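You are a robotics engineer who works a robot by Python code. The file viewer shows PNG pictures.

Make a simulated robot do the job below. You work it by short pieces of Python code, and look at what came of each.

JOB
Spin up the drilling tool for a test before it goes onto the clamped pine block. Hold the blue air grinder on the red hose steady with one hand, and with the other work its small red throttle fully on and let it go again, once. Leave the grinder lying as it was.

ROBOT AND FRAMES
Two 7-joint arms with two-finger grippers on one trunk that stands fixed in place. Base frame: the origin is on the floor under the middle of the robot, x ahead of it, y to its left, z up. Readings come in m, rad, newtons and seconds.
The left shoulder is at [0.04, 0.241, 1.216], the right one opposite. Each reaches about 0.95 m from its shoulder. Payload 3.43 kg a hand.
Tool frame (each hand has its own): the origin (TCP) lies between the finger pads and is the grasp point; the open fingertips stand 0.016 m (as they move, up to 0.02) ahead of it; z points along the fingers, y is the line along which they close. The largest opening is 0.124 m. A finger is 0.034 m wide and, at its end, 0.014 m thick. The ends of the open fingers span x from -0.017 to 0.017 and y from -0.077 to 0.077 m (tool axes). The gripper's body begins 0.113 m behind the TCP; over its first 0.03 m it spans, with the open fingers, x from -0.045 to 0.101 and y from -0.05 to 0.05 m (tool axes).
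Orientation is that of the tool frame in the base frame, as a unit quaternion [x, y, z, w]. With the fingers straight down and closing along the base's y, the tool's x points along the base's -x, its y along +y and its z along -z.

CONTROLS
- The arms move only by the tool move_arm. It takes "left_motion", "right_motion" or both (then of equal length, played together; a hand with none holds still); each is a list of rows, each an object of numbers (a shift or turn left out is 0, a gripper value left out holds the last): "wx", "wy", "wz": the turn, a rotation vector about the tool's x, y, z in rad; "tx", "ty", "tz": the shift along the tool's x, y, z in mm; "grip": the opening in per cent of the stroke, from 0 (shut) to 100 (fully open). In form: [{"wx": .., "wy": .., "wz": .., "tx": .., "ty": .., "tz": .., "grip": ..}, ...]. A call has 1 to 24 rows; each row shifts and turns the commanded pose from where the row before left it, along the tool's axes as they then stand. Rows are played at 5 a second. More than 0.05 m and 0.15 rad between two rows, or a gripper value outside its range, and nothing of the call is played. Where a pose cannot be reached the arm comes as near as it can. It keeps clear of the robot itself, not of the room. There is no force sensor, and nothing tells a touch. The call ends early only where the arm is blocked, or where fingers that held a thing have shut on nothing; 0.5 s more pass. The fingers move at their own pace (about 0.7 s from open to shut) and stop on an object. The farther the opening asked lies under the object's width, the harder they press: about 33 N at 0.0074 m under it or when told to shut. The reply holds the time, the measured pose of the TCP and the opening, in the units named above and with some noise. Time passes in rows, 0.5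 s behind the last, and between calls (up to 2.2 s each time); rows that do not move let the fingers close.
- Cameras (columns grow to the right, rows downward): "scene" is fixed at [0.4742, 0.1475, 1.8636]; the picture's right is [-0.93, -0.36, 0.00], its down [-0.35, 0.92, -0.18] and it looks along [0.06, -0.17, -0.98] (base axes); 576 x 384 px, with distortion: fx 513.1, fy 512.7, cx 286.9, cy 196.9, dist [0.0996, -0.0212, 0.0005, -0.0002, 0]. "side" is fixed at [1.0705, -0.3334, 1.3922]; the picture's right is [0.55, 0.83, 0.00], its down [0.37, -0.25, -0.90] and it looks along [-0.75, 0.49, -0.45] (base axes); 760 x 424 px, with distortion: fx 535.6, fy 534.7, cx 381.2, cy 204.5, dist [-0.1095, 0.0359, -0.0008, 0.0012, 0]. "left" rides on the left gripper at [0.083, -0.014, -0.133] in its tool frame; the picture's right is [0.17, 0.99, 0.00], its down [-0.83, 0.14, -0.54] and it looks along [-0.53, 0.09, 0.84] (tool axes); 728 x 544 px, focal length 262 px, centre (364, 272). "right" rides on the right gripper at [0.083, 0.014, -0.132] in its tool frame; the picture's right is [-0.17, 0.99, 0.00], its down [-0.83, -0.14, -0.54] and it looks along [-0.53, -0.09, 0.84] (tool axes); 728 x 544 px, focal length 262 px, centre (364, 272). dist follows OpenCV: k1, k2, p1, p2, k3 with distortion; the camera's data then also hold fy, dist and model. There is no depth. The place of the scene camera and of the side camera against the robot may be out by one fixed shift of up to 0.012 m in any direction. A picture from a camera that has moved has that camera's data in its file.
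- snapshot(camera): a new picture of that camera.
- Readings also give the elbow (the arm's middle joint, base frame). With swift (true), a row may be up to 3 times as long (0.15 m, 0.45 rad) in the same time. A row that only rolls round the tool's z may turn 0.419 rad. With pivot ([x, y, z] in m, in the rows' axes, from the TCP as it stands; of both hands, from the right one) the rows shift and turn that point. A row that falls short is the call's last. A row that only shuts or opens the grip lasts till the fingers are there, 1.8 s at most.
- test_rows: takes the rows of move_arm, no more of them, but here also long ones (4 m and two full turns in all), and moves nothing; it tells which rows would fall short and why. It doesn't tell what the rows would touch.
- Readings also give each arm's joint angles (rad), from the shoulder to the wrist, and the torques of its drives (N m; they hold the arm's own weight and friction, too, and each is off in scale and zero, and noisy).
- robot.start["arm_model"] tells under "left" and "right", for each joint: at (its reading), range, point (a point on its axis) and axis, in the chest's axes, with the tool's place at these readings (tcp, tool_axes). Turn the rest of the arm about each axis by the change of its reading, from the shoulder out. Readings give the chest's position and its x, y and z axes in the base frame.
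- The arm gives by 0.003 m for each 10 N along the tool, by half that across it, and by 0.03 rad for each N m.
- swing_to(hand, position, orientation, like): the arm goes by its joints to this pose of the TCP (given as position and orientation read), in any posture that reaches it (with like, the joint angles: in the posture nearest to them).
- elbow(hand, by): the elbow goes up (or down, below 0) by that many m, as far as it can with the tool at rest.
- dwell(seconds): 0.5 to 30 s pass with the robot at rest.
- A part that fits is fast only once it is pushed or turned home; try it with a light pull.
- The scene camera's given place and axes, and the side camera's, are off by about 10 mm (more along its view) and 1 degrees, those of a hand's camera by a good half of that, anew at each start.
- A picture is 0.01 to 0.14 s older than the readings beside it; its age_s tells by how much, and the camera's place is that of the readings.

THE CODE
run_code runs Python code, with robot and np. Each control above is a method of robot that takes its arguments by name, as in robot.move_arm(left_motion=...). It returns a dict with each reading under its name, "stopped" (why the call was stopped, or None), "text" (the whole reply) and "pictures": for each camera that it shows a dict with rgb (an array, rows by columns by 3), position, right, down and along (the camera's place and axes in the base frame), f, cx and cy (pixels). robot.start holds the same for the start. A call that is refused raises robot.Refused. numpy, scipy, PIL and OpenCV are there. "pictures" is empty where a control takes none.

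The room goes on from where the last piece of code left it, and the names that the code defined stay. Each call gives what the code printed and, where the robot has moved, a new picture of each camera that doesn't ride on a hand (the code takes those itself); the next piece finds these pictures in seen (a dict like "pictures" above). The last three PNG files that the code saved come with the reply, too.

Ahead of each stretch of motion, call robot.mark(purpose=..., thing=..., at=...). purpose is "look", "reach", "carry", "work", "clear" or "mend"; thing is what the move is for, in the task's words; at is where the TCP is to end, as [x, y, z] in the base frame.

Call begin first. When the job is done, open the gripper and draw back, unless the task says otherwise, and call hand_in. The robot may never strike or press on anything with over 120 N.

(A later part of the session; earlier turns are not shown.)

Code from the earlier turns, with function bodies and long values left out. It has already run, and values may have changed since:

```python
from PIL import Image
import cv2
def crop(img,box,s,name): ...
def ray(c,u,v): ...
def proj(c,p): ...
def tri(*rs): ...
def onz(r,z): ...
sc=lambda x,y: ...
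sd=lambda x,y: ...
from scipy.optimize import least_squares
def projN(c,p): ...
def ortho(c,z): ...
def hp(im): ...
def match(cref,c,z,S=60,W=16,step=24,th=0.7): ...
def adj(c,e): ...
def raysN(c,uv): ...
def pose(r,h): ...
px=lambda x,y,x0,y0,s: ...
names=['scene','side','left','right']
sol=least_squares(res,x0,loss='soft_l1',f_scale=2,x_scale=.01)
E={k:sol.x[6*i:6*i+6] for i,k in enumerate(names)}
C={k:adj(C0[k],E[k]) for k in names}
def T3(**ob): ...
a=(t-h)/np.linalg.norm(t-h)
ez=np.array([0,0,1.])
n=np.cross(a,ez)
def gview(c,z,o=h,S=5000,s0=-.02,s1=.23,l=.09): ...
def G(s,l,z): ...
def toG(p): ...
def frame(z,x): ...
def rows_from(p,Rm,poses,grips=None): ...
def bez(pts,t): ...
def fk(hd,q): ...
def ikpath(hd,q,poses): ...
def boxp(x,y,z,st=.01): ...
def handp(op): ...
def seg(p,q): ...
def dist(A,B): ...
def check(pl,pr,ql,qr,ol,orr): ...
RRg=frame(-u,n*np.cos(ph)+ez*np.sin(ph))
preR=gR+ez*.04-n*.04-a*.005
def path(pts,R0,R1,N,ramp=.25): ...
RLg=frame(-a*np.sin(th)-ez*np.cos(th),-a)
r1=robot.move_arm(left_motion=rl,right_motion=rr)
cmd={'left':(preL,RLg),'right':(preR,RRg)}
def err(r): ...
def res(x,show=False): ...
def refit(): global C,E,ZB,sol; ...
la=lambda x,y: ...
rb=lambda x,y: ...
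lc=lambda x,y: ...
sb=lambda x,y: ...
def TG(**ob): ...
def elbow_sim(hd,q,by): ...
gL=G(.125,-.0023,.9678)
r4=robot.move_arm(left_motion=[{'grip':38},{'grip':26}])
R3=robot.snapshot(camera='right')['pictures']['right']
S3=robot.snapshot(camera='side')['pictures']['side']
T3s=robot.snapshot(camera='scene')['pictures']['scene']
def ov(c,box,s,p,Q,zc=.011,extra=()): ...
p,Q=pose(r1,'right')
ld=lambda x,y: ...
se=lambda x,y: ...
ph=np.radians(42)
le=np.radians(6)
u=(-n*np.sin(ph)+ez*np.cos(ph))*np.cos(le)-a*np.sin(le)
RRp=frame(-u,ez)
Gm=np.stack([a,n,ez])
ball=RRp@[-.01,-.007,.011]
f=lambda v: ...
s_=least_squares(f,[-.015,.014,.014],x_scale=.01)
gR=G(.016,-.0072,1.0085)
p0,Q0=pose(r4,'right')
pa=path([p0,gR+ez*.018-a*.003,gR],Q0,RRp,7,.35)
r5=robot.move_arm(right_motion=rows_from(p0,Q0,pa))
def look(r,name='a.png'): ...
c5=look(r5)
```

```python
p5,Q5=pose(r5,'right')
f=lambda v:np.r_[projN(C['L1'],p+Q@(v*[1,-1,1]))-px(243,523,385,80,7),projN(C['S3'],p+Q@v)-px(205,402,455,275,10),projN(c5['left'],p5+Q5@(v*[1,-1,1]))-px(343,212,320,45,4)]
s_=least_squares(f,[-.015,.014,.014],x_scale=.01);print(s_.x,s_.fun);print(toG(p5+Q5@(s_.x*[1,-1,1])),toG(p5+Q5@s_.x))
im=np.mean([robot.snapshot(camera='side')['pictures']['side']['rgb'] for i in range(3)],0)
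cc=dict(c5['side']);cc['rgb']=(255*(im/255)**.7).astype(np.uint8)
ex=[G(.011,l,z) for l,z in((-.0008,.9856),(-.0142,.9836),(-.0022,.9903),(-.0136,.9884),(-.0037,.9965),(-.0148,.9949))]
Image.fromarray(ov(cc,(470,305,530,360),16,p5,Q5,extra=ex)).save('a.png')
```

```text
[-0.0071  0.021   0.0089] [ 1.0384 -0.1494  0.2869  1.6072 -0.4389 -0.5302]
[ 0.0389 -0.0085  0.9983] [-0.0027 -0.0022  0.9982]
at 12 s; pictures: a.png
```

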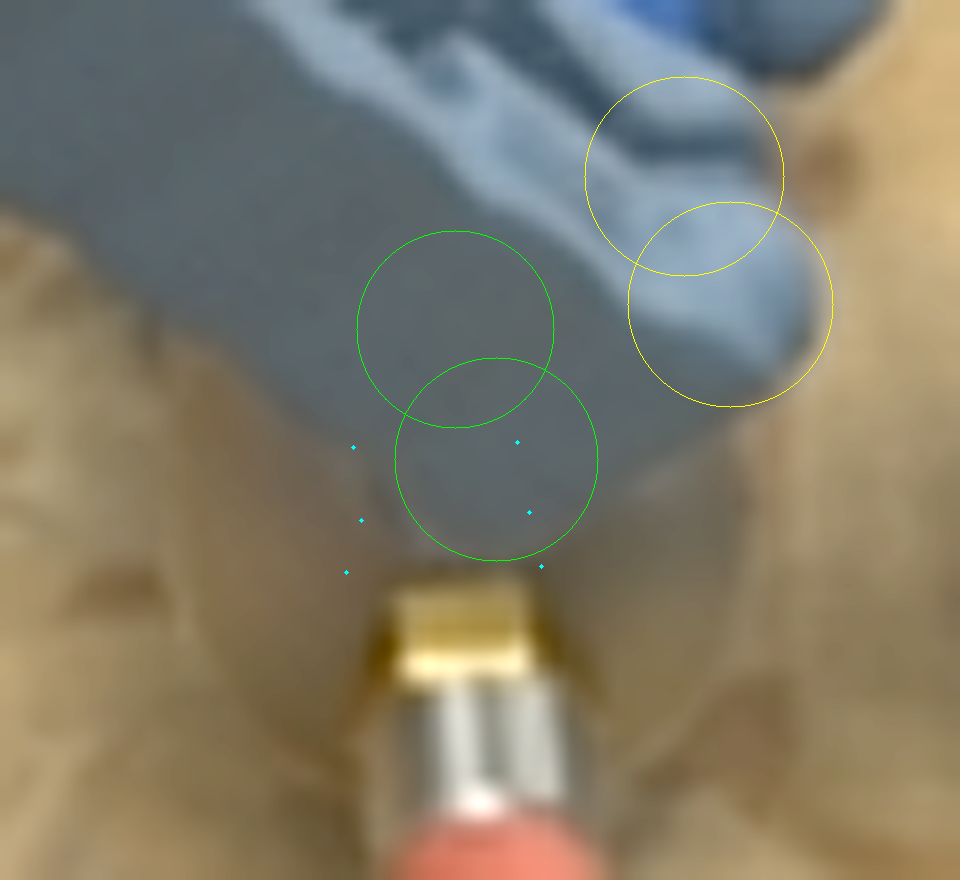

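```python
g5=toG(p5)
wp=[G(s,g5[1],z) for s,z in((.020,1.0084),(.023,1.0079),(.027,1.0079),(.031,1.0079),(.035,1.0079),(.0385,1.0079),(.041,1.0079))]
robot.mark(purpose='work',thing='small red throttle',at=[float(v) for v in G(.048,g5[1],1.008)])
r6=robot.move_arm(right_motion=rows_from(p5,Q5,[(w,Q5) for w in wp]));cmd['right']=(wp[-1],Q5);print(r6['text']);err(r6)
c6=look(r6)
def slider(c):
    c=c['left'];ss=np.arange(.04,.095,.0001);out=[]
    pts=np.array([[G(s,l,.9865) for s in ss] for l in np.linspace(-.011,-.005,7)])
    uv=projN(c,pts).astype(np.float32);im=cv2.remap(c['rgb'],uv[...,0],uv[...,1],cv2.INTER_LINEAR).astype(float).mean(0)
    red=np.where(im[:,0]-im[:,2]>45)[0];blue=np.where((im[:,2]-im[:,0]>50)&(ss>.075))[0]
    return ss[red[-1]],ss[blue[0]],ss[blue[0]]-ss[red[-1]]
print(slider(c5),slider(c6))
```

```text
clock: 13.7
left_position: [0.6774, 0.1087, 0.9674]
left_orientation: [0.893, -0.334, 0.281, 0.107]
left_opening: 0.0439
left_joint angles: [1.553, 0.667, -1.674, 1.581, -2.0, 1.009, -0.009]
left_joint torques: [24.74, 0.57, 10.37, 1.27, -0.47, -0.63, 0.11]
left_elbow: [0.3446, 0.4428, 1.2044]
right_position: [0.7382, 0.0507, 1.0075]
right_orientation: [0.818, 0.448, 0.316, -0.174]
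right_opening: 0.0001
right_joint angles: [1.309, 0.229, -1.133, 1.096, -2.14, 1.244, -0.609]
right_joint torques: [23.01, -0.78, 8.18, 3.03, 0.22, -0.53, -0.08]
right_elbow: [0.3939, -0.2976, 1.1335]
right joints allow a turn about the tool's z of: [3.84, -2.443]
chest position: [0.0001, 0.0006, 1.2148]
chest axes: [[1.0, 0.0001, 0.0], [-0.0001, 1.0, 0.0], [0.0, 0.0, 1.0]]
left G [ 0.1251 -0.0024  0.9674] dp [-0.0002 -0.     -0.0004] dr [-0.002   0.0001 -0.0031]
right G [ 0.0412 -0.0061  1.0075] dp [-0.0002  0.0001 -0.0004] dr [0. 0. 0.]
(np.float64(0.05850000000000053), np.float64(0.08510000000000129), np.float64(0.026600000000000755)) (np.float64(0.07210000000000091), np.float64(0.0852000000000013), np.float64(0.013100000000000389))
at 14 s; pictures: scene, side, a.png, c.png
```

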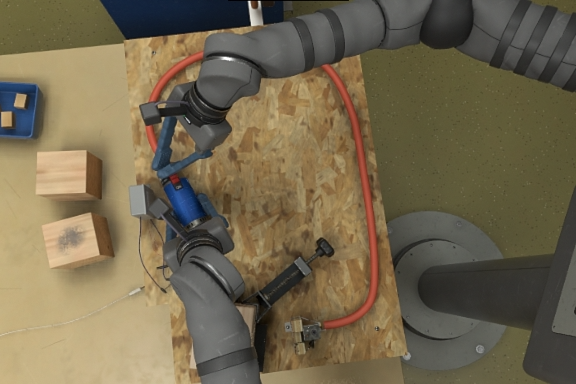

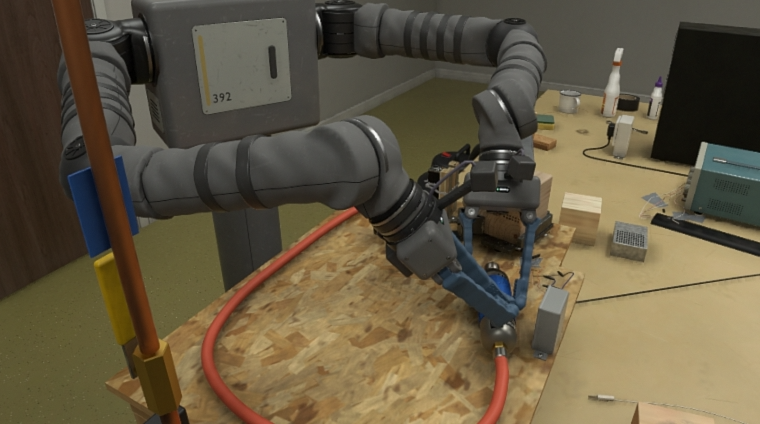

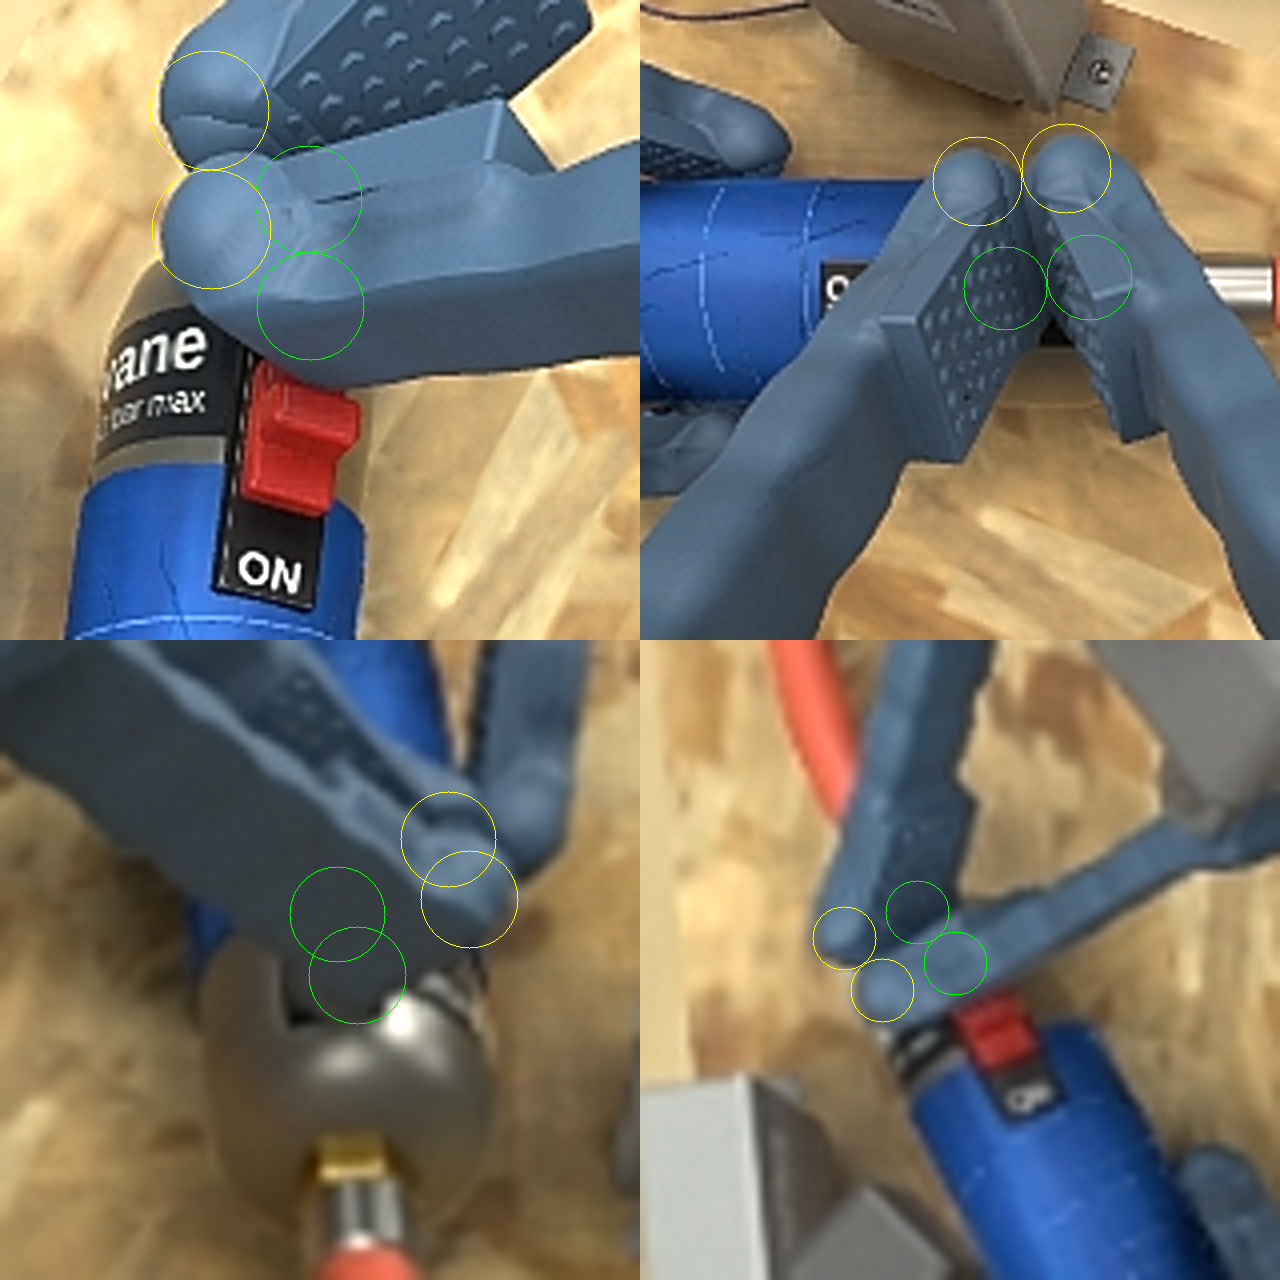

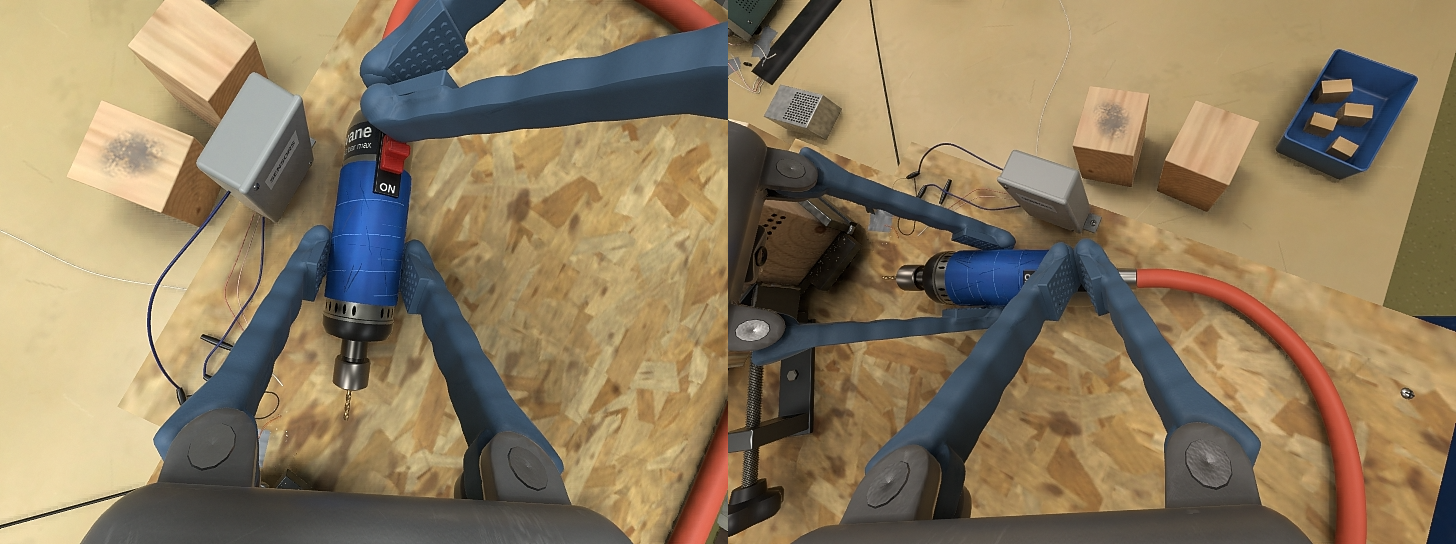

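```python
def goR(ss,z=1.0079):
    wp=[G(s,g5[1],z) for s in ss]
    r=robot.move_arm(right_motion=rows_from(*cmd['right'],[(w,Q5) for w in wp]));cmd['right']=(wp[-1],Q5)
    print(r['stopped'],r['left_opening'],r['left_joint torques'],r['right_joint torques']);err(r);return r
r7=goR([.0435,.0455,.047]);c7=look(r7);print(slider(c7))
```

```text
None 0.0439 [24.44, 0.11, 10.82, 1.49, -0.31, -0.63, 0.08] [20.65, -3.24, 6.81, 4.87, 1.06, 0.19, -0.06]
left G [ 0.1252 -0.0024  0.9674] dp [-0.0002  0.0001 -0.0004] dr [-0.002   0.0001 -0.0031]
right G [ 0.0439 -0.0066  1.01  ] dp [ 0.0019 -0.0025  0.0021] dr [-0.0023 -0.0005  0.001 ]
(np.float64(0.07260000000000094), np.float64(0.08560000000000131), np.float64(0.013000000000000372))
at 18 s; pictures: scene, side, a.png, c.png
```

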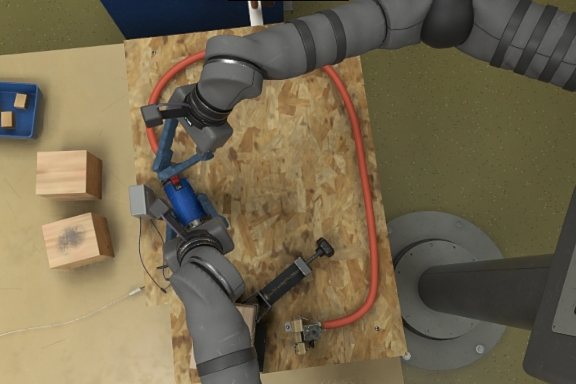

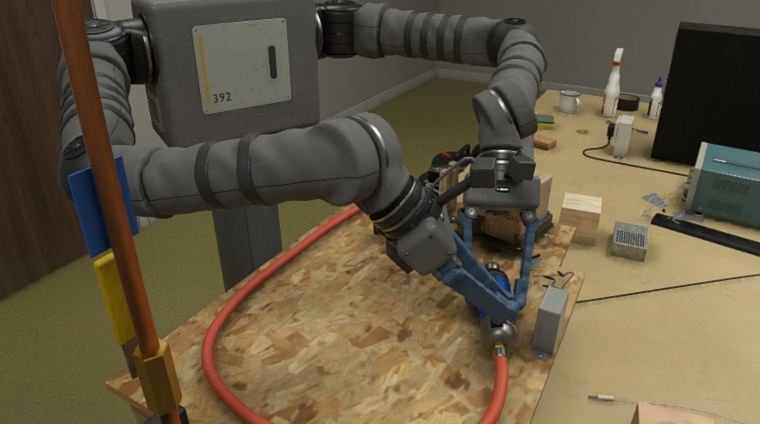

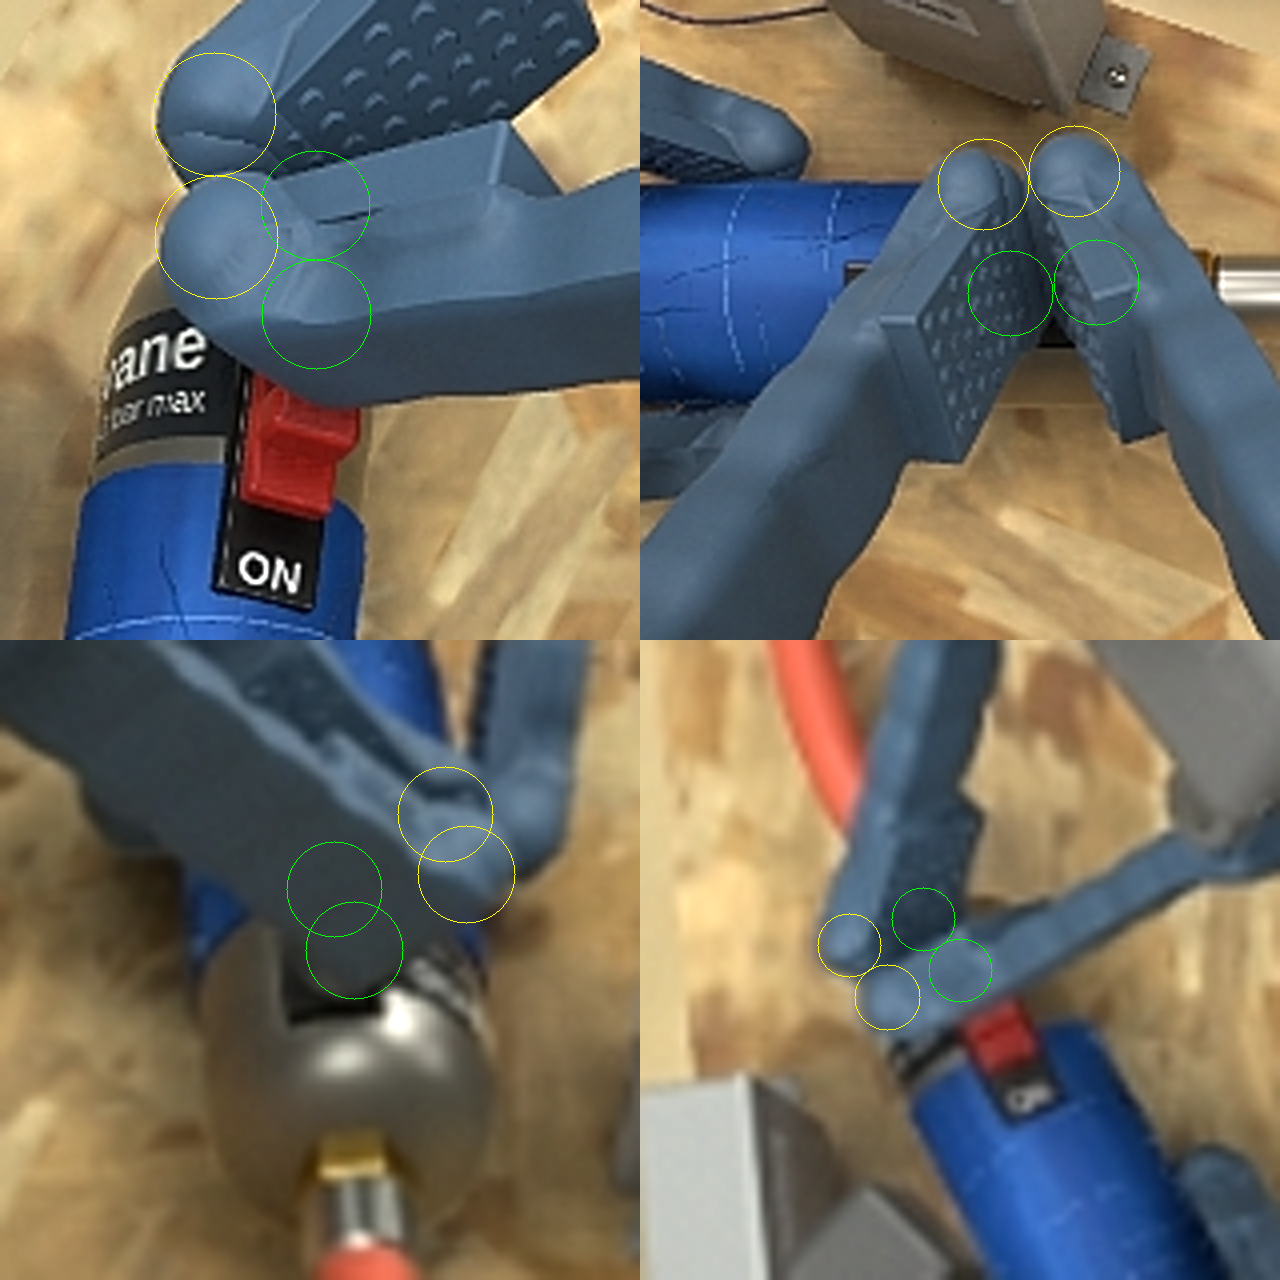

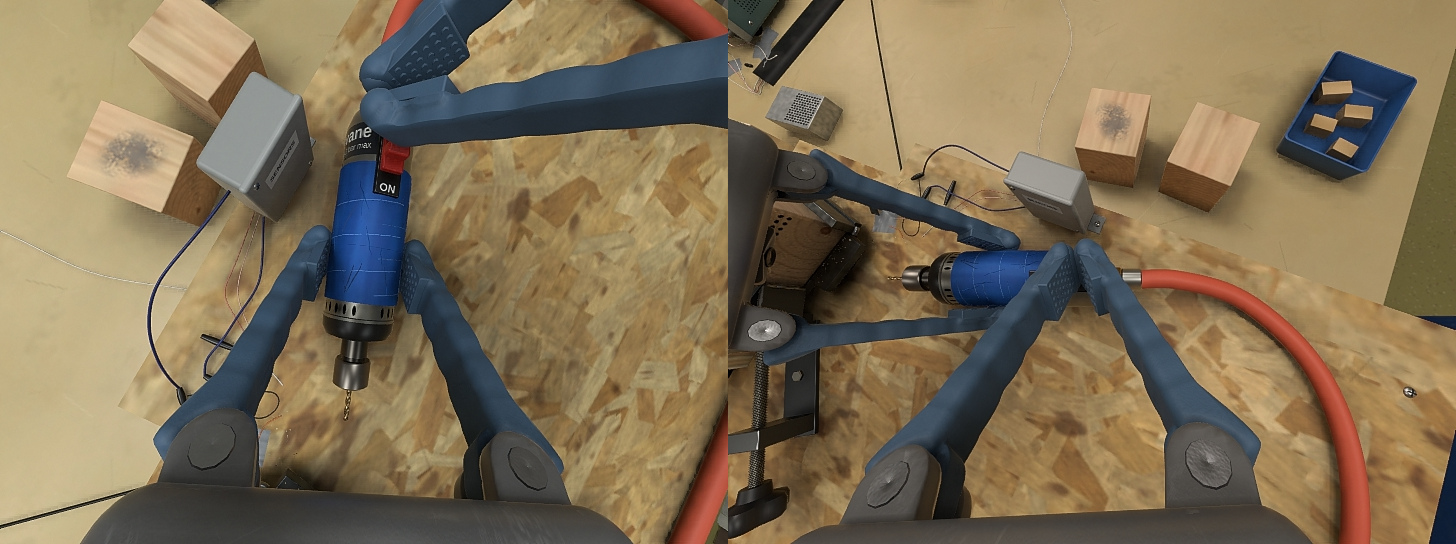

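```python
def force(r,rref,hd):
    q=np.array(r[hd+'_joint angles']);p0=fk(hd,q)[0];J=np.stack([(fk(hd,q+1e-5*np.eye(7)[i])[0]-p0)/1e-5 for i in range(7)],1)
    dt=np.array(r[hd+'_joint torques'])-np.array(rref[hd+'_joint torques']);F=np.linalg.lstsq(J.T,dt,rcond=None)[0];return Gm@F,dt-J.T@F
print(force(r6,r5,'right'));print(force(r7,r5,'right'));print(force(r7,r6,'right'))
c8=look(r7);print(slider(c8))
for c in(c5,c6,c7,c8): print(toG(c['right']['position']),toG(c['left']['position']))
crop(np.hstack([c['left']['rgb'][335:430,322:378] for c in(c5,c6,c7,c8)]),(0,0,224,95),6,'b.png')
crop(np.hstack([c['left']['rgb'][100:205,365:425] for c in(c5,c6,c7,c8)]),(0,0,240,105),6,'c.png')
```

```text
(array([ 0.3058, -1.2183, -0.5679]), array([-0.6692,  0.1958,  0.8534,  0.3852, -0.1107, -0.3746,  0.05  ]))
(array([ 5.2244, -3.1465, -2.3574]), array([-0.7659,  0.3101,  0.8366,  0.6592, -0.2354, -0.6278,  0.0703]))
(array([ 4.9251, -1.9188, -1.7946]), array([-0.0897,  0.1172, -0.0171,  0.2793, -0.1205, -0.2521,  0.0202]))
(np.float64(0.07280000000000095), np.float64(0.08560000000000131), np.float64(0.012800000000000367))
[-0.0119 -0.0312  1.1593] [0.1329 0.0127 1.1233]
[ 0.0111 -0.0314  1.1592] [0.1329 0.0127 1.1233]
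[ 0.0158 -0.0311  1.1594] [0.1331 0.0128 1.1233]
[ 0.0158 -0.0311  1.1594] [0.1331 0.0128 1.1233]
at 20 s; pictures: a.png, b.png, c.png
```

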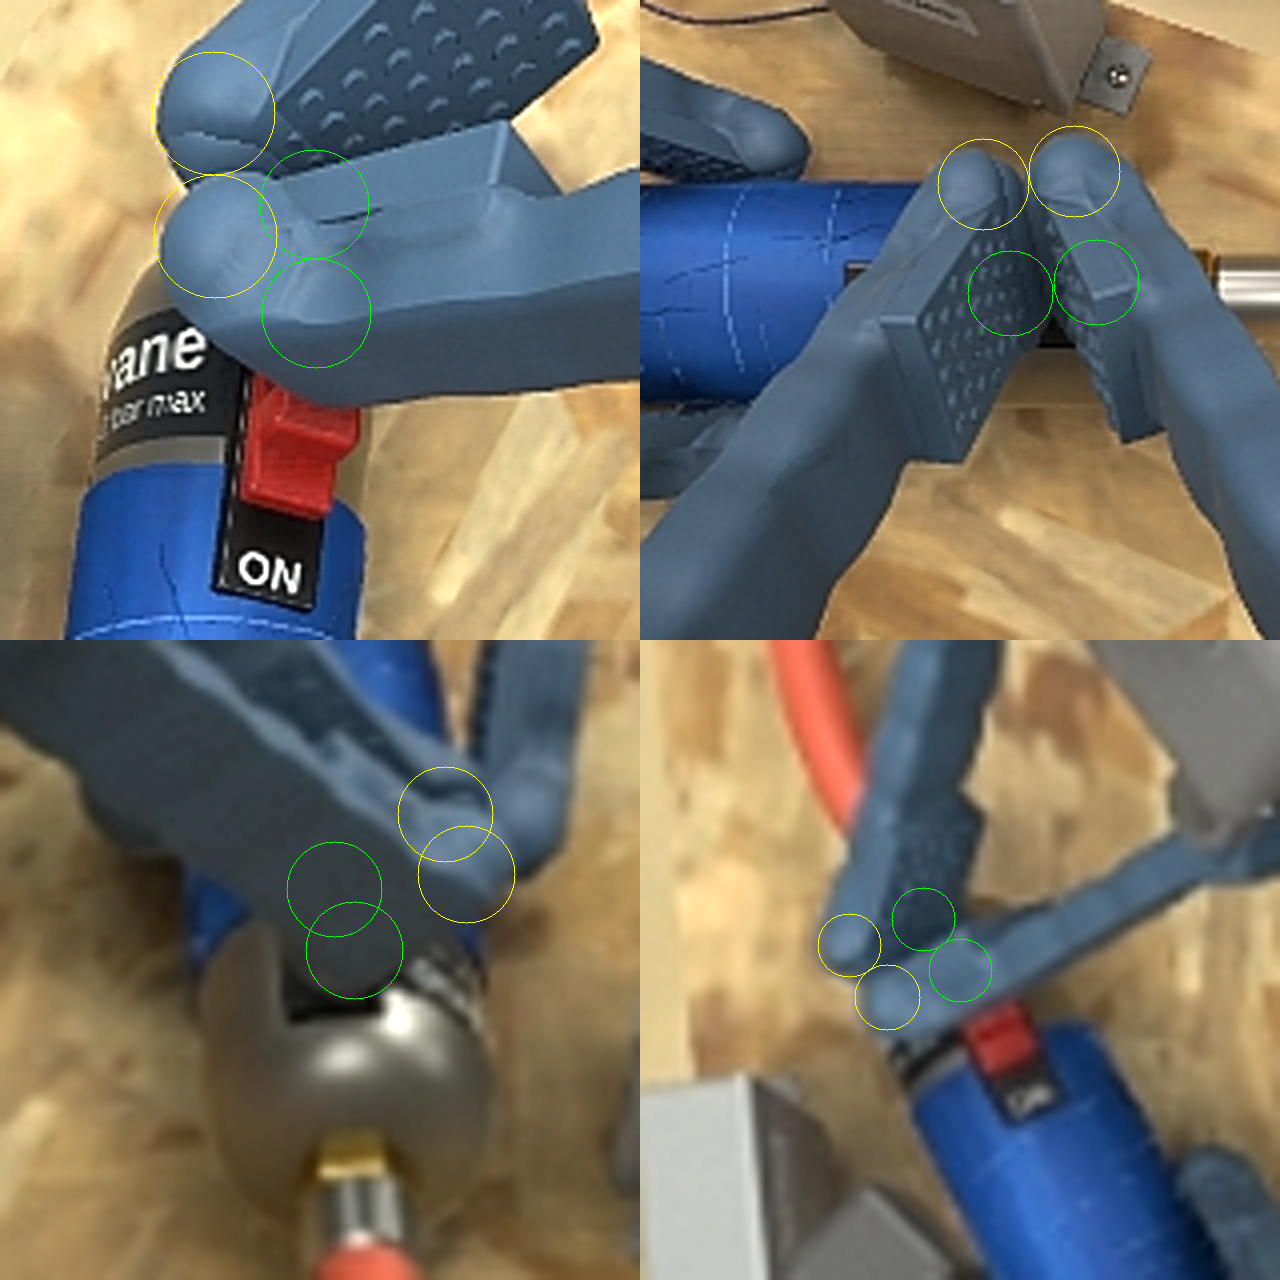

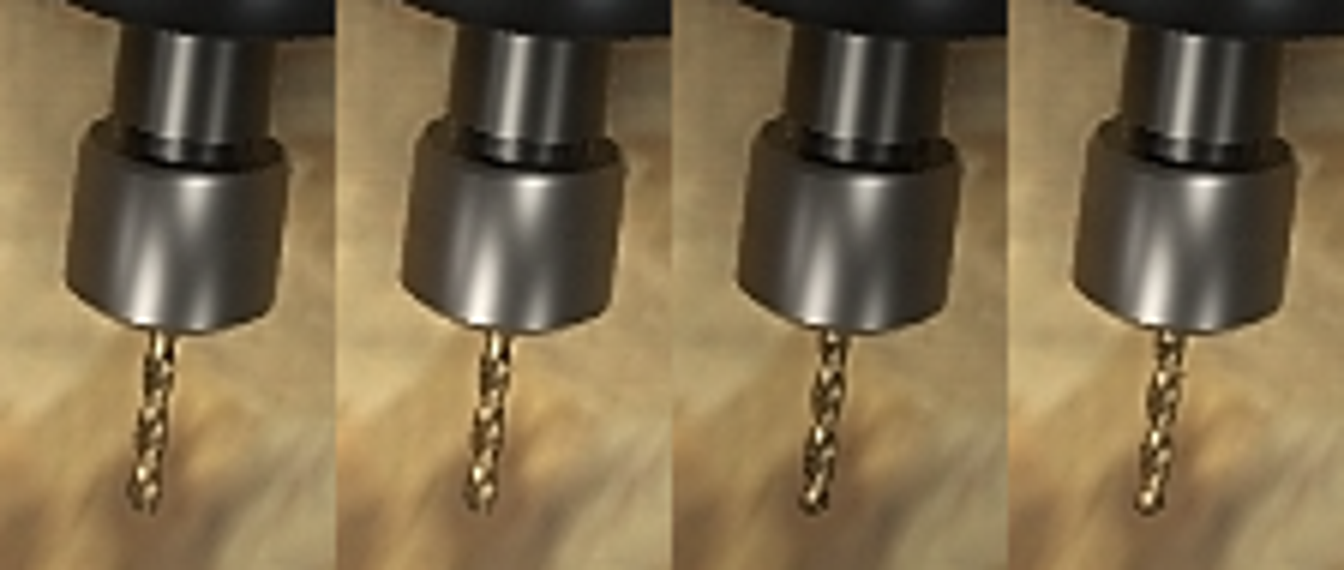

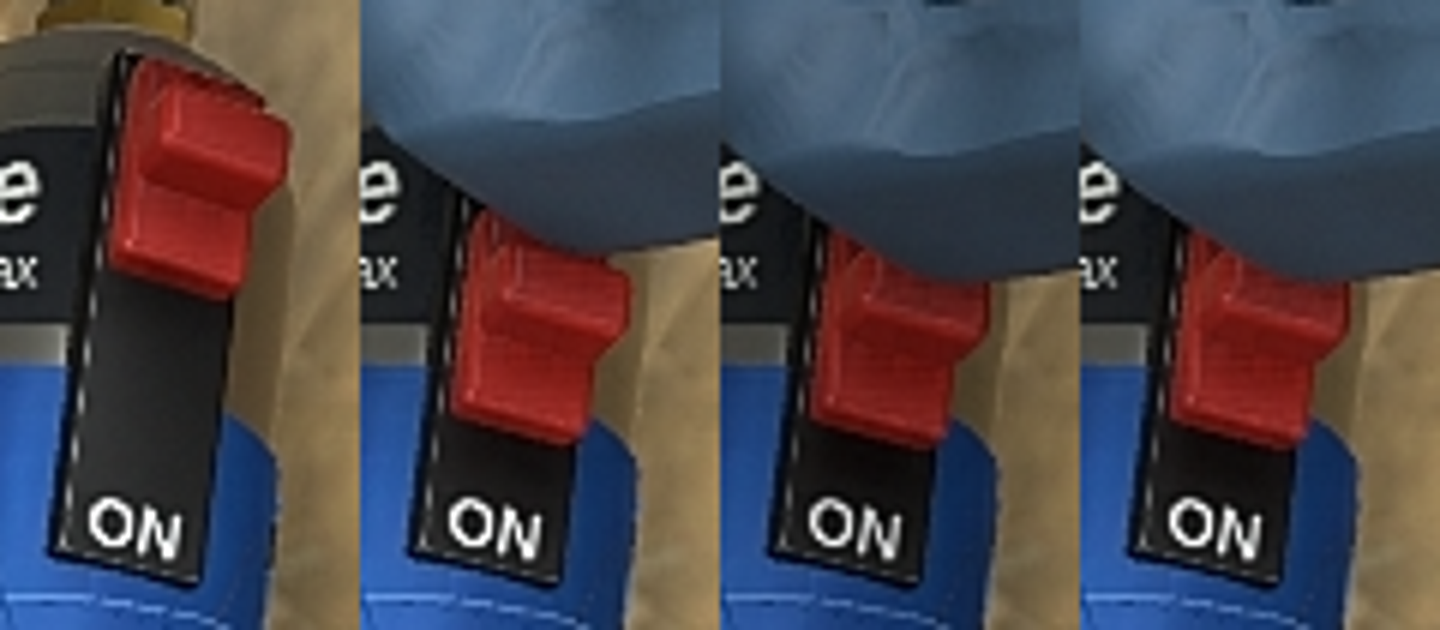

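```python
wp=[G(s,g5[1]+l,z) for s,l,z in((.044,0,1.008),(.038,0,1.008),(.031,0,1.008),(.023,0,1.009),(.016,-.004,1.015),(.012,-.012,1.025),(.011,-.018,1.031))]
robot.mark(purpose='clear',thing='small red throttle',at=[float(v) for v in wp[-1]])
r9=robot.move_arm(right_motion=rows_from(*cmd['right'],[(w,Q5) for w in wp]));cmd['right']=(wp[-1],Q5);print(r9['text']);err(r9)
c9=look(r9);print(slider(c5),slider(c9))
```

```text
clock: 22.0
left_position: [0.6772, 0.109, 0.9674]
left_orientation: [0.893, -0.335, 0.281, 0.107]
left_opening: 0.0439
left_joint angles: [1.553, 0.667, -1.674, 1.583, -2.0, 1.009, -0.009]
left_joint torques: [24.53, 0.26, 11.33, 1.07, -0.42, -0.89, 0.13]
left_elbow: [0.3446, 0.4428, 1.2044]
right_position: [0.7493, 0.018, 1.0306]
right_orientation: [0.818, 0.449, 0.315, -0.174]
right_opening: 0.0001
right_joint angles: [1.347, 0.269, -1.122, 1.07, -2.087, 1.283, -0.682]
right_joint torques: [24.3, -0.23, 8.47, 3.61, 0.22, -0.5, -0.1]
right_elbow: [0.3925, -0.3116, 1.1488]
right joints allow a turn about the tool's z of: [4.014, -2.269]
chest position: [0.0001, 0.0007, 1.2148]
chest axes: [[1.0, 0.0, 0.0], [0.0, 1.0, 0.0], [0.0, 0.0, 1.0]]
left G [ 0.1255 -0.0023  0.9674] dp [-0.0004  0.0003 -0.0004] dr [-0.0025 -0.0001 -0.0013]
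right G [ 0.0113 -0.0234  1.0306] dp [ 0.0002  0.0006 -0.0004] dr [ 0.0015 -0.002  -0.0013]
(np.float64(0.05850000000000053), np.float64(0.08510000000000129), np.float64(0.026600000000000755)) (np.float64(0.07250000000000092), np.float64(0.08540000000000131), np.float64(0.012900000000000383))
at 23 s; pictures: scene, side, a.png, c.png
```

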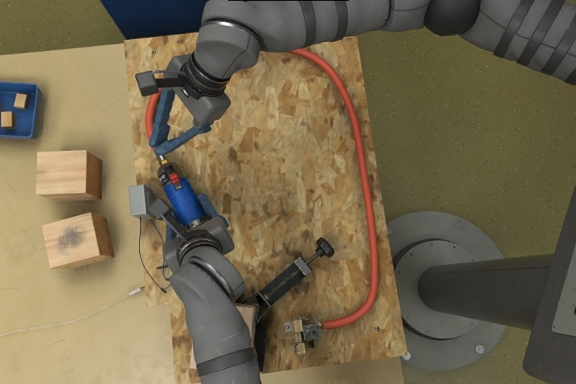

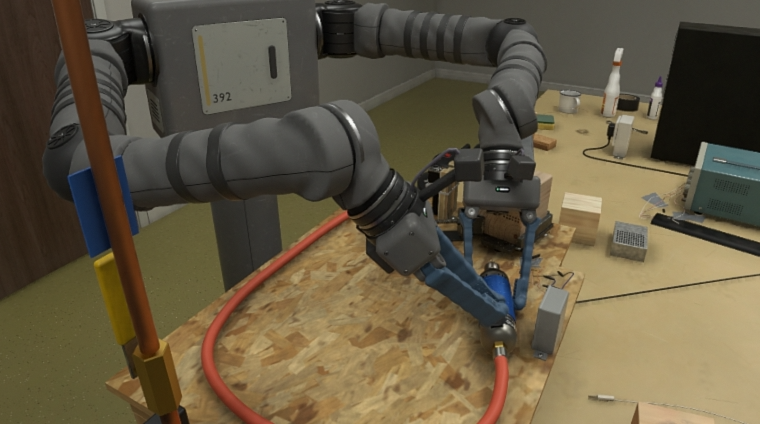

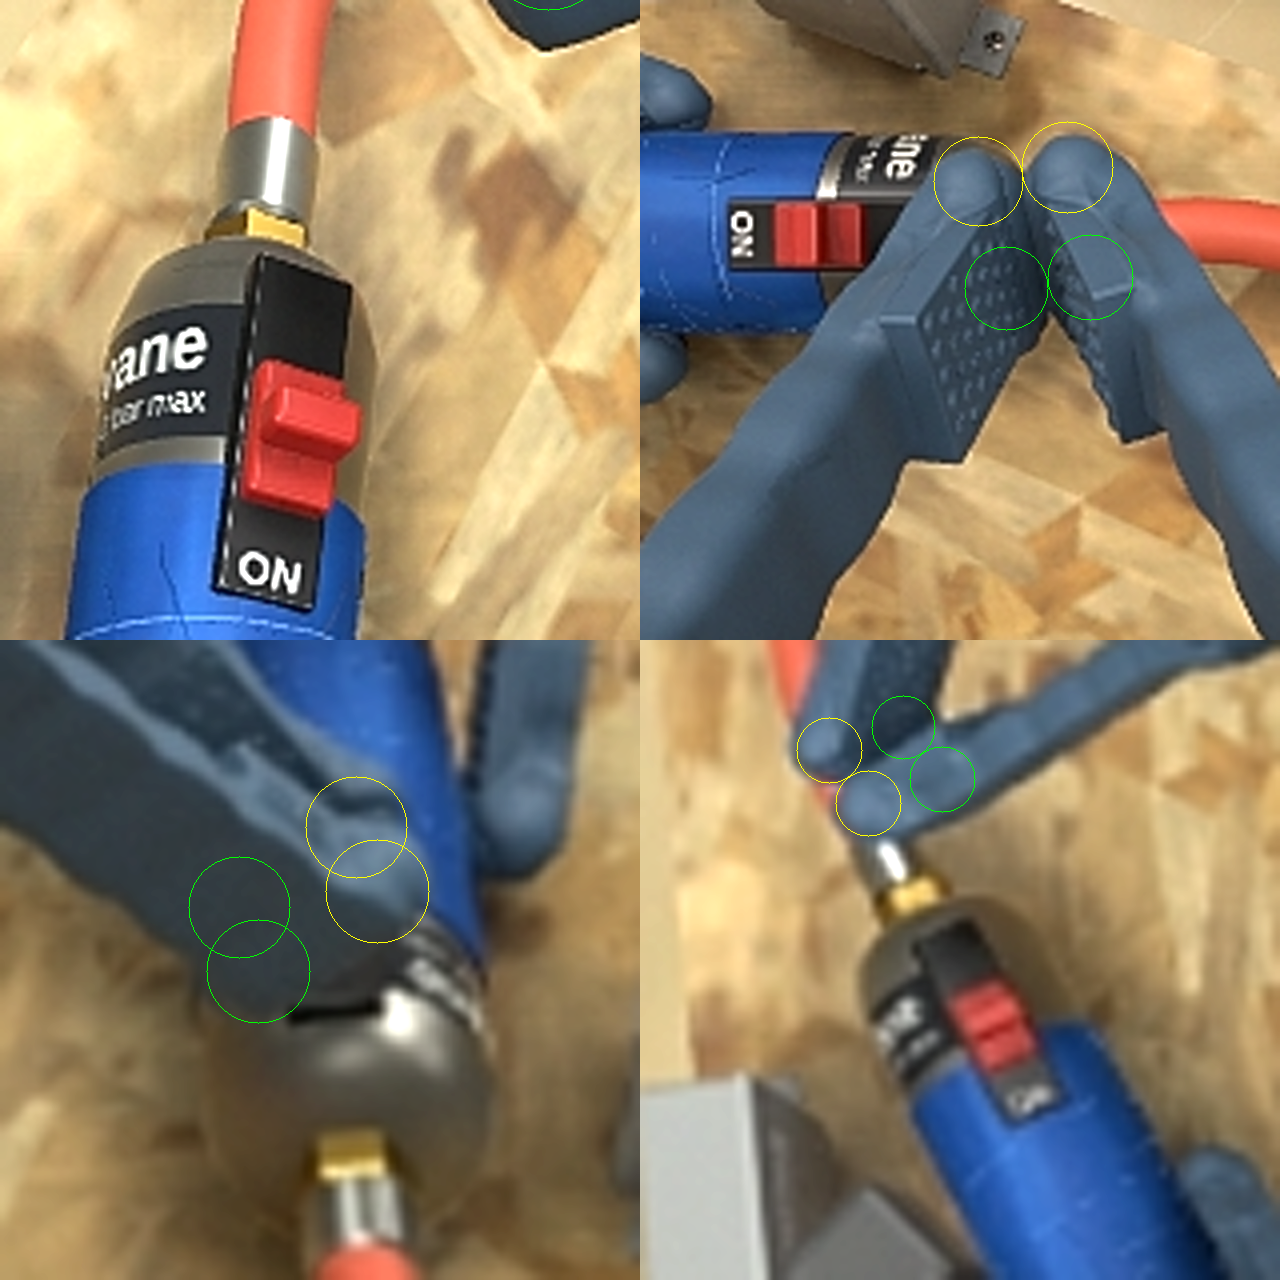

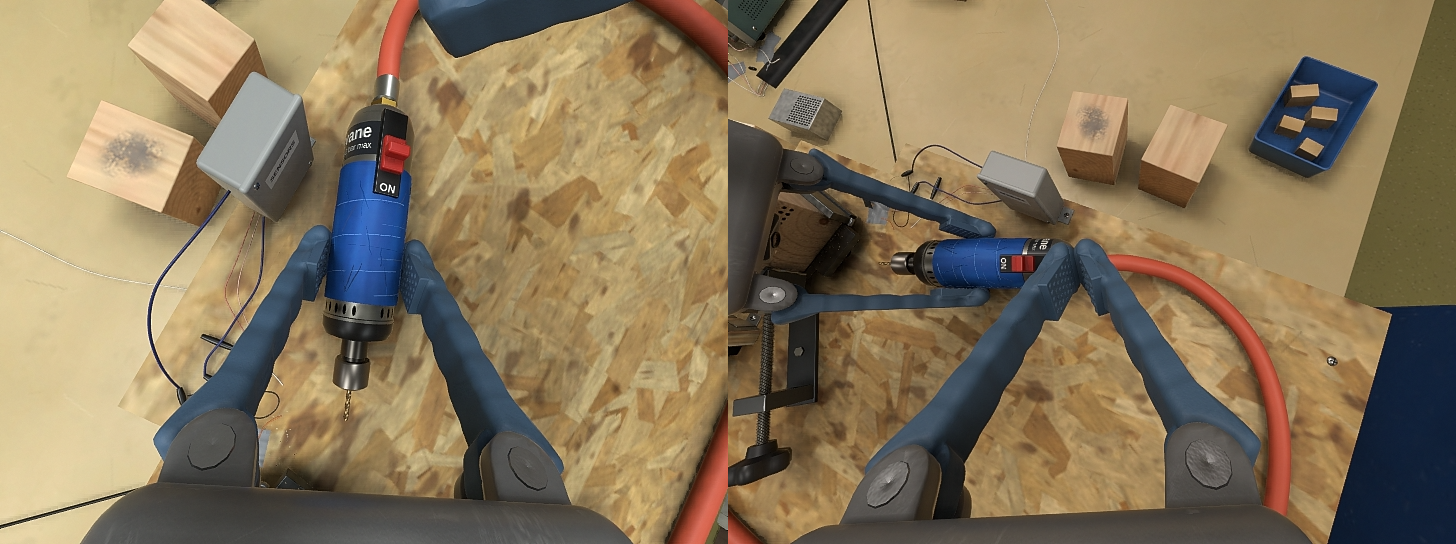

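```python
def hand2(op,sy):
    w=boxp((-.06,.06),(-.06,.06),(-.31,-.17));w=w[np.hypot(w[:,0],w[:,1])<.062]
    f=boxp((-.017,.017),(0,.02),(-.113,.02),.005);f[:,1]+=op/2+(.036-op/2)*(-f[:,2]/.113).clip(0,1)
    return np.vstack([boxp((-.047,.04),(-.052,.052),(-.165,-.113)),boxp((.03,.11),(sy*.014-.022,sy*.014+.022),(-.19,-.113)),w,f,f*[1,-1,1]])
tg=G(.063,-.0055,1.0098)
print(dist(gL+hand2(.044,-1)@RLg.T,tg+hand2(.032,1)@Q5.T),dist(gL+hand2(.044,-1)@RLg.T,tg+ez*.02+hand2(.032,1)@Q5.T))
pa=path([cmd['right'][0],G(.055,-.010,1.035),G(.063,-.0055,1.033),tg],Q5,Q5,9,.3)
rr=rows_from(*cmd['right'],pa,[26]*9)
t=robot.test_rows(right_motion=rr)['text'];print(t);assert t.startswith('every')
robot.mark(purpose='reach',thing='small red throttle',at=[float(v) for v in tg])
r10=robot.move_arm(right_motion=rr);cmd['right']=(tg,Q5);print(r10['text']);err(r10)
c10=look(r10);print(slider(c10))
```

```text
0.019513951493684536 0.029719495935140654
every row is in reach
clock: 26.9
left_position: [0.6773, 0.1089, 0.9674]
left_orientation: [0.893, -0.335, 0.281, 0.107]
left_opening: 0.0439
left_joint angles: [1.553, 0.667, -1.674, 1.583, -2.0, 1.009, -0.009]
left_joint torques: [24.27, -0.17, 10.84, 0.66, -0.25, -0.54, 0.04]
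left_elbow: [0.3446, 0.4428, 1.2044]
right_position: [0.7209, 0.0661, 1.0093]
right_orientation: [0.818, 0.449, 0.315, -0.174]
right_opening: 0.0318
right_joint angles: [1.309, 0.236, -1.157, 1.169, -2.164, 1.237, -0.525]
right_joint torques: [22.14, -0.21, 8.39, 3.04, 0.09, -0.74, -0.13]
right_elbow: [0.3959, -0.2987, 1.1342]
right joints allow a turn about the tool's z of: [3.84, -2.443]
chest position: [0.0001, 0.0006, 1.2148]
chest axes: [[1.0, 0.0, 0.0], [0.0, 1.0, 0.0], [0.0, 0.0, 1.0]]
left G [ 0.1253 -0.0024  0.9674] dp [-0.0003  0.0002 -0.0004] dr [-0.0025 -0.0001 -0.0013]
right G [ 0.0643 -0.0059  1.0093] dp [-0.0012  0.0006 -0.0005] dr [ 0.0015 -0.002  -0.0013]
Traceback (most recent call last):
  File "code24", line 13, in <module>
    c10=look(r10);print(slider(c10))
                        ~~~~~~^^^^^
  File "code20", line 12, in slider
    return ss[red[-1]],ss[blue[0]],ss[blue[0]]-ss[red[-1]]
                          ~~~~^^^
IndexError: index 0 is out of bounds for axis 0 with size 0
at 28 s; pictures: scene, side, a.png, c.png
```

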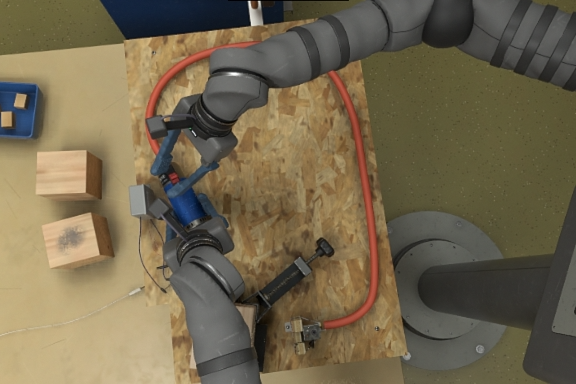

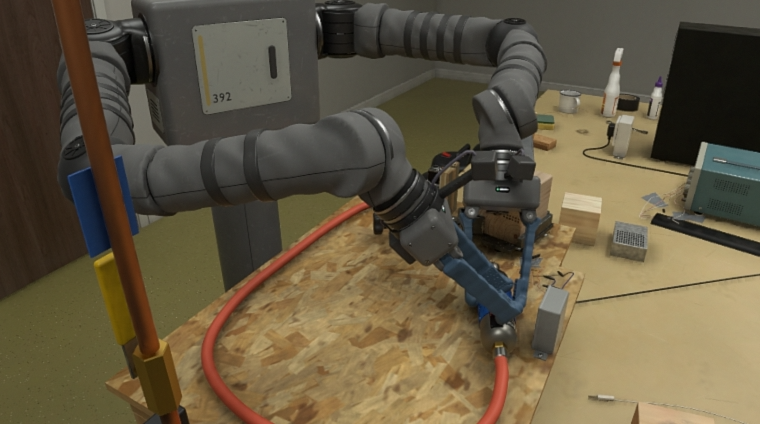

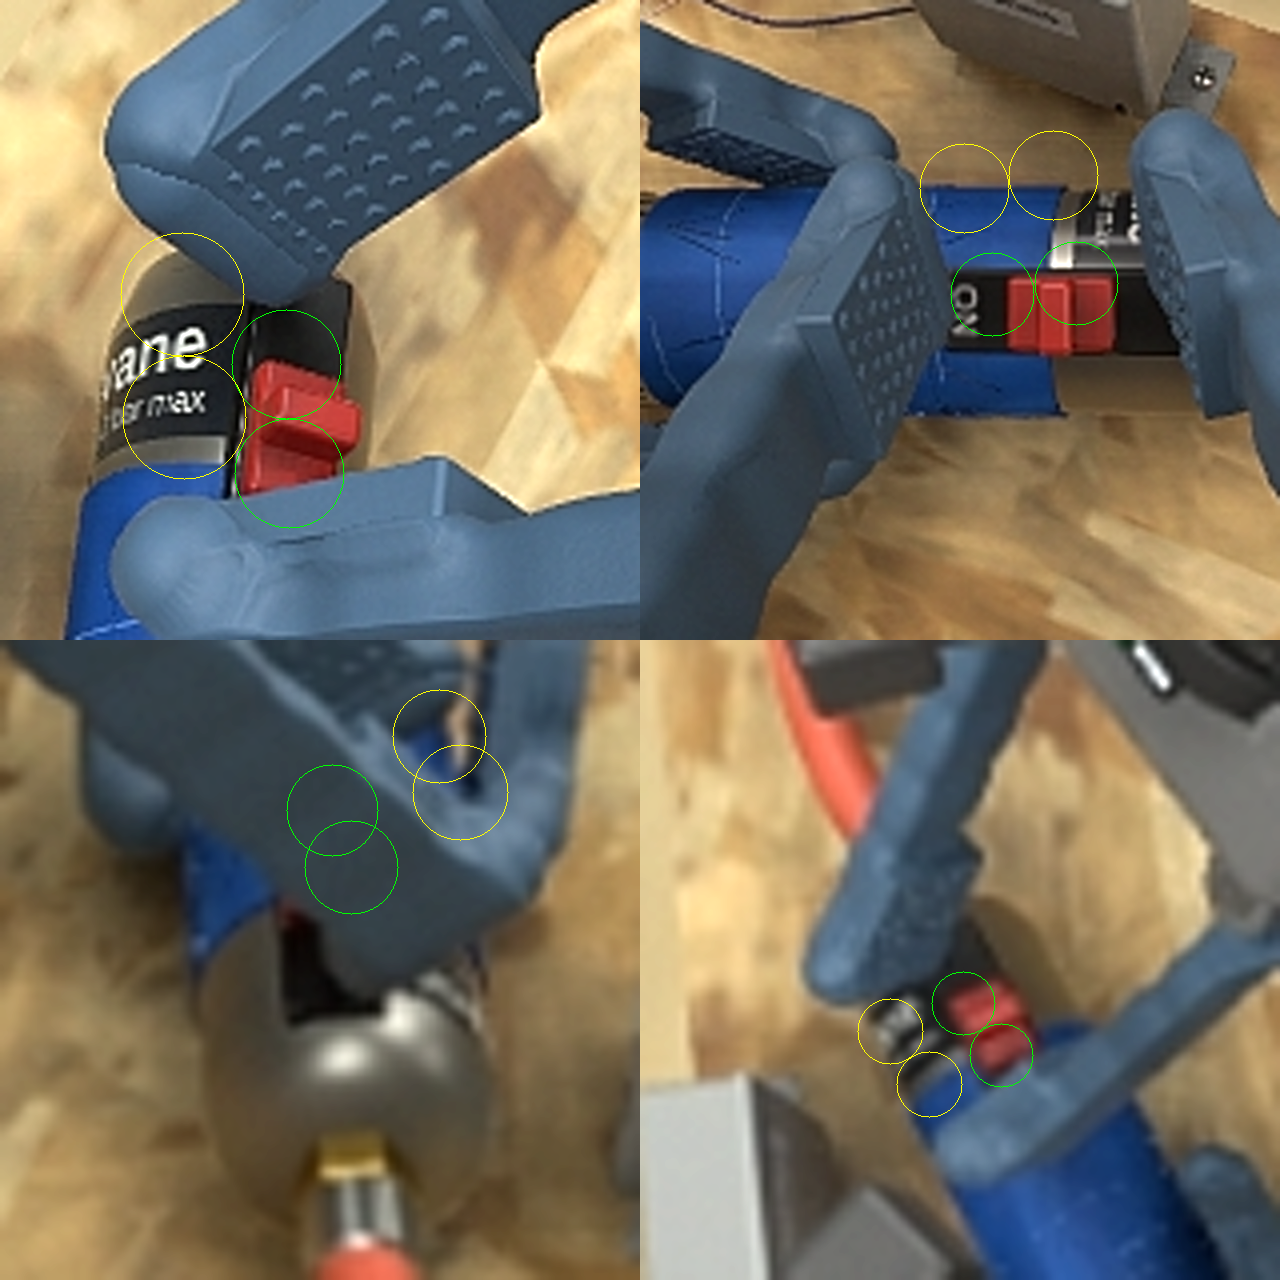

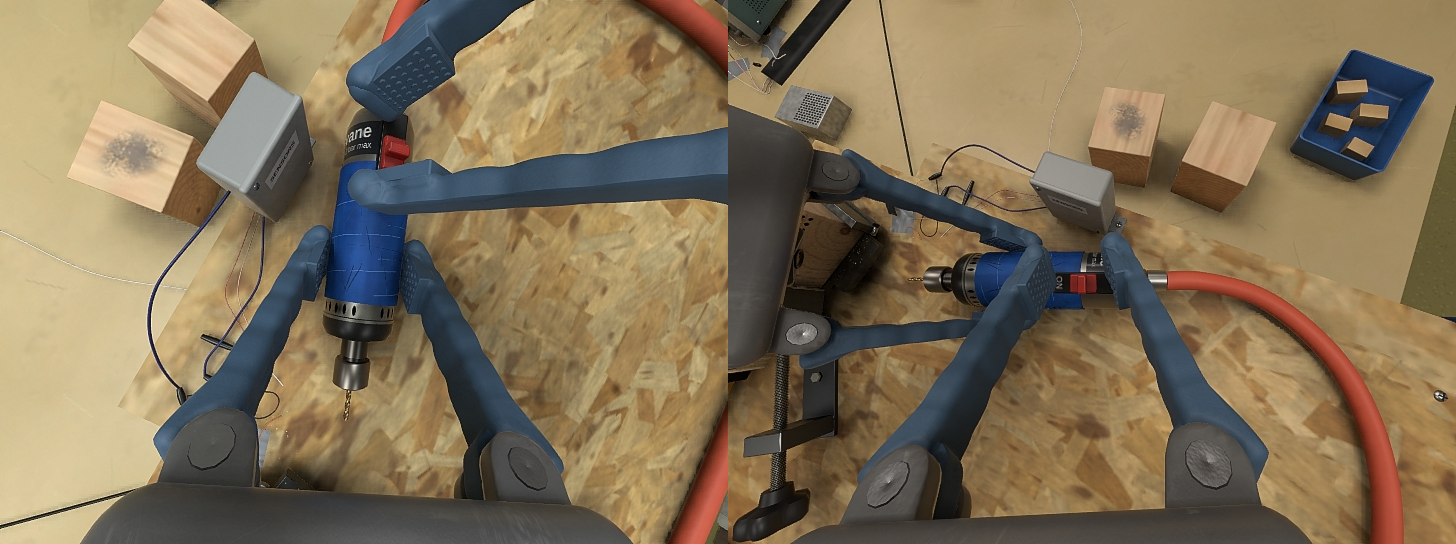

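```python
wp=[G(s,-.0055,1.0098) for s in(.060,.055,.0505,.046,.0425,.0395,.0375)]
robot.mark(purpose='work',thing='small red throttle',at=[float(v) for v in wp[-1]])
r11=robot.move_arm(right_motion=rows_from(*cmd['right'],[(w,Q5) for w in wp]));cmd['right']=(wp[-1],Q5);print(r11['text']);err(r11)
c11=look(r11);print(force(r11,r10,'right'))
crop(np.hstack([c['left']['rgb'][80:205,355:435] for c in(c5,c11)]),(0,0,160,125),7,'b.png')
```

```text
clock: 29.3
left_position: [0.6776, 0.1087, 0.9674]
left_orientation: [0.893, -0.334, 0.281, 0.107]
left_opening: 0.0439
left_joint angles: [1.553, 0.665, -1.674, 1.58, -2.0, 1.009, -0.01]
left_joint torques: [23.33, 0.17, 11.08, 1.23, -0.13, -0.33, 0.07]
left_elbow: [0.3446, 0.4428, 1.2044]
right_position: [0.7402, 0.0505, 1.0092]
right_orientation: [0.818, 0.449, 0.315, -0.176]
right_opening: 0.0324
right_joint angles: [1.321, 0.227, -1.145, 1.08, -2.114, 1.237, -0.618]
right_joint torques: [23.65, 1.07, 8.04, 1.07, -0.71, -0.99, -0.18]
right_elbow: [0.3938, -0.2947, 1.1353]
right joints allow a turn about the tool's z of: [4.014, -2.443]
chest position: [-0.0001, 0.0007, 1.2148]
chest axes: [[1.0, 0.0001, 0.0001], [-0.0001, 1.0, -0.0001], [-0.0001, 0.0001, 1.0]]
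left G [ 0.125  -0.0023  0.9674] dp [ 0.     -0.     -0.0004] dr [-0.002   0.0001 -0.0031]
right G [ 0.0395 -0.0049  1.0092] dp [-0.0011  0.0018 -0.0006] dr [ 0.0048 -0.0002 -0.    ]
(array([-3.9572,  3.2725, -0.3414]), array([ 0.6957, -0.2948, -0.7957, -0.5178,  0.0027,  0.5912, -0.0502]))
at 30 s; pictures: scene, side, a.png, c.png, b.png
```

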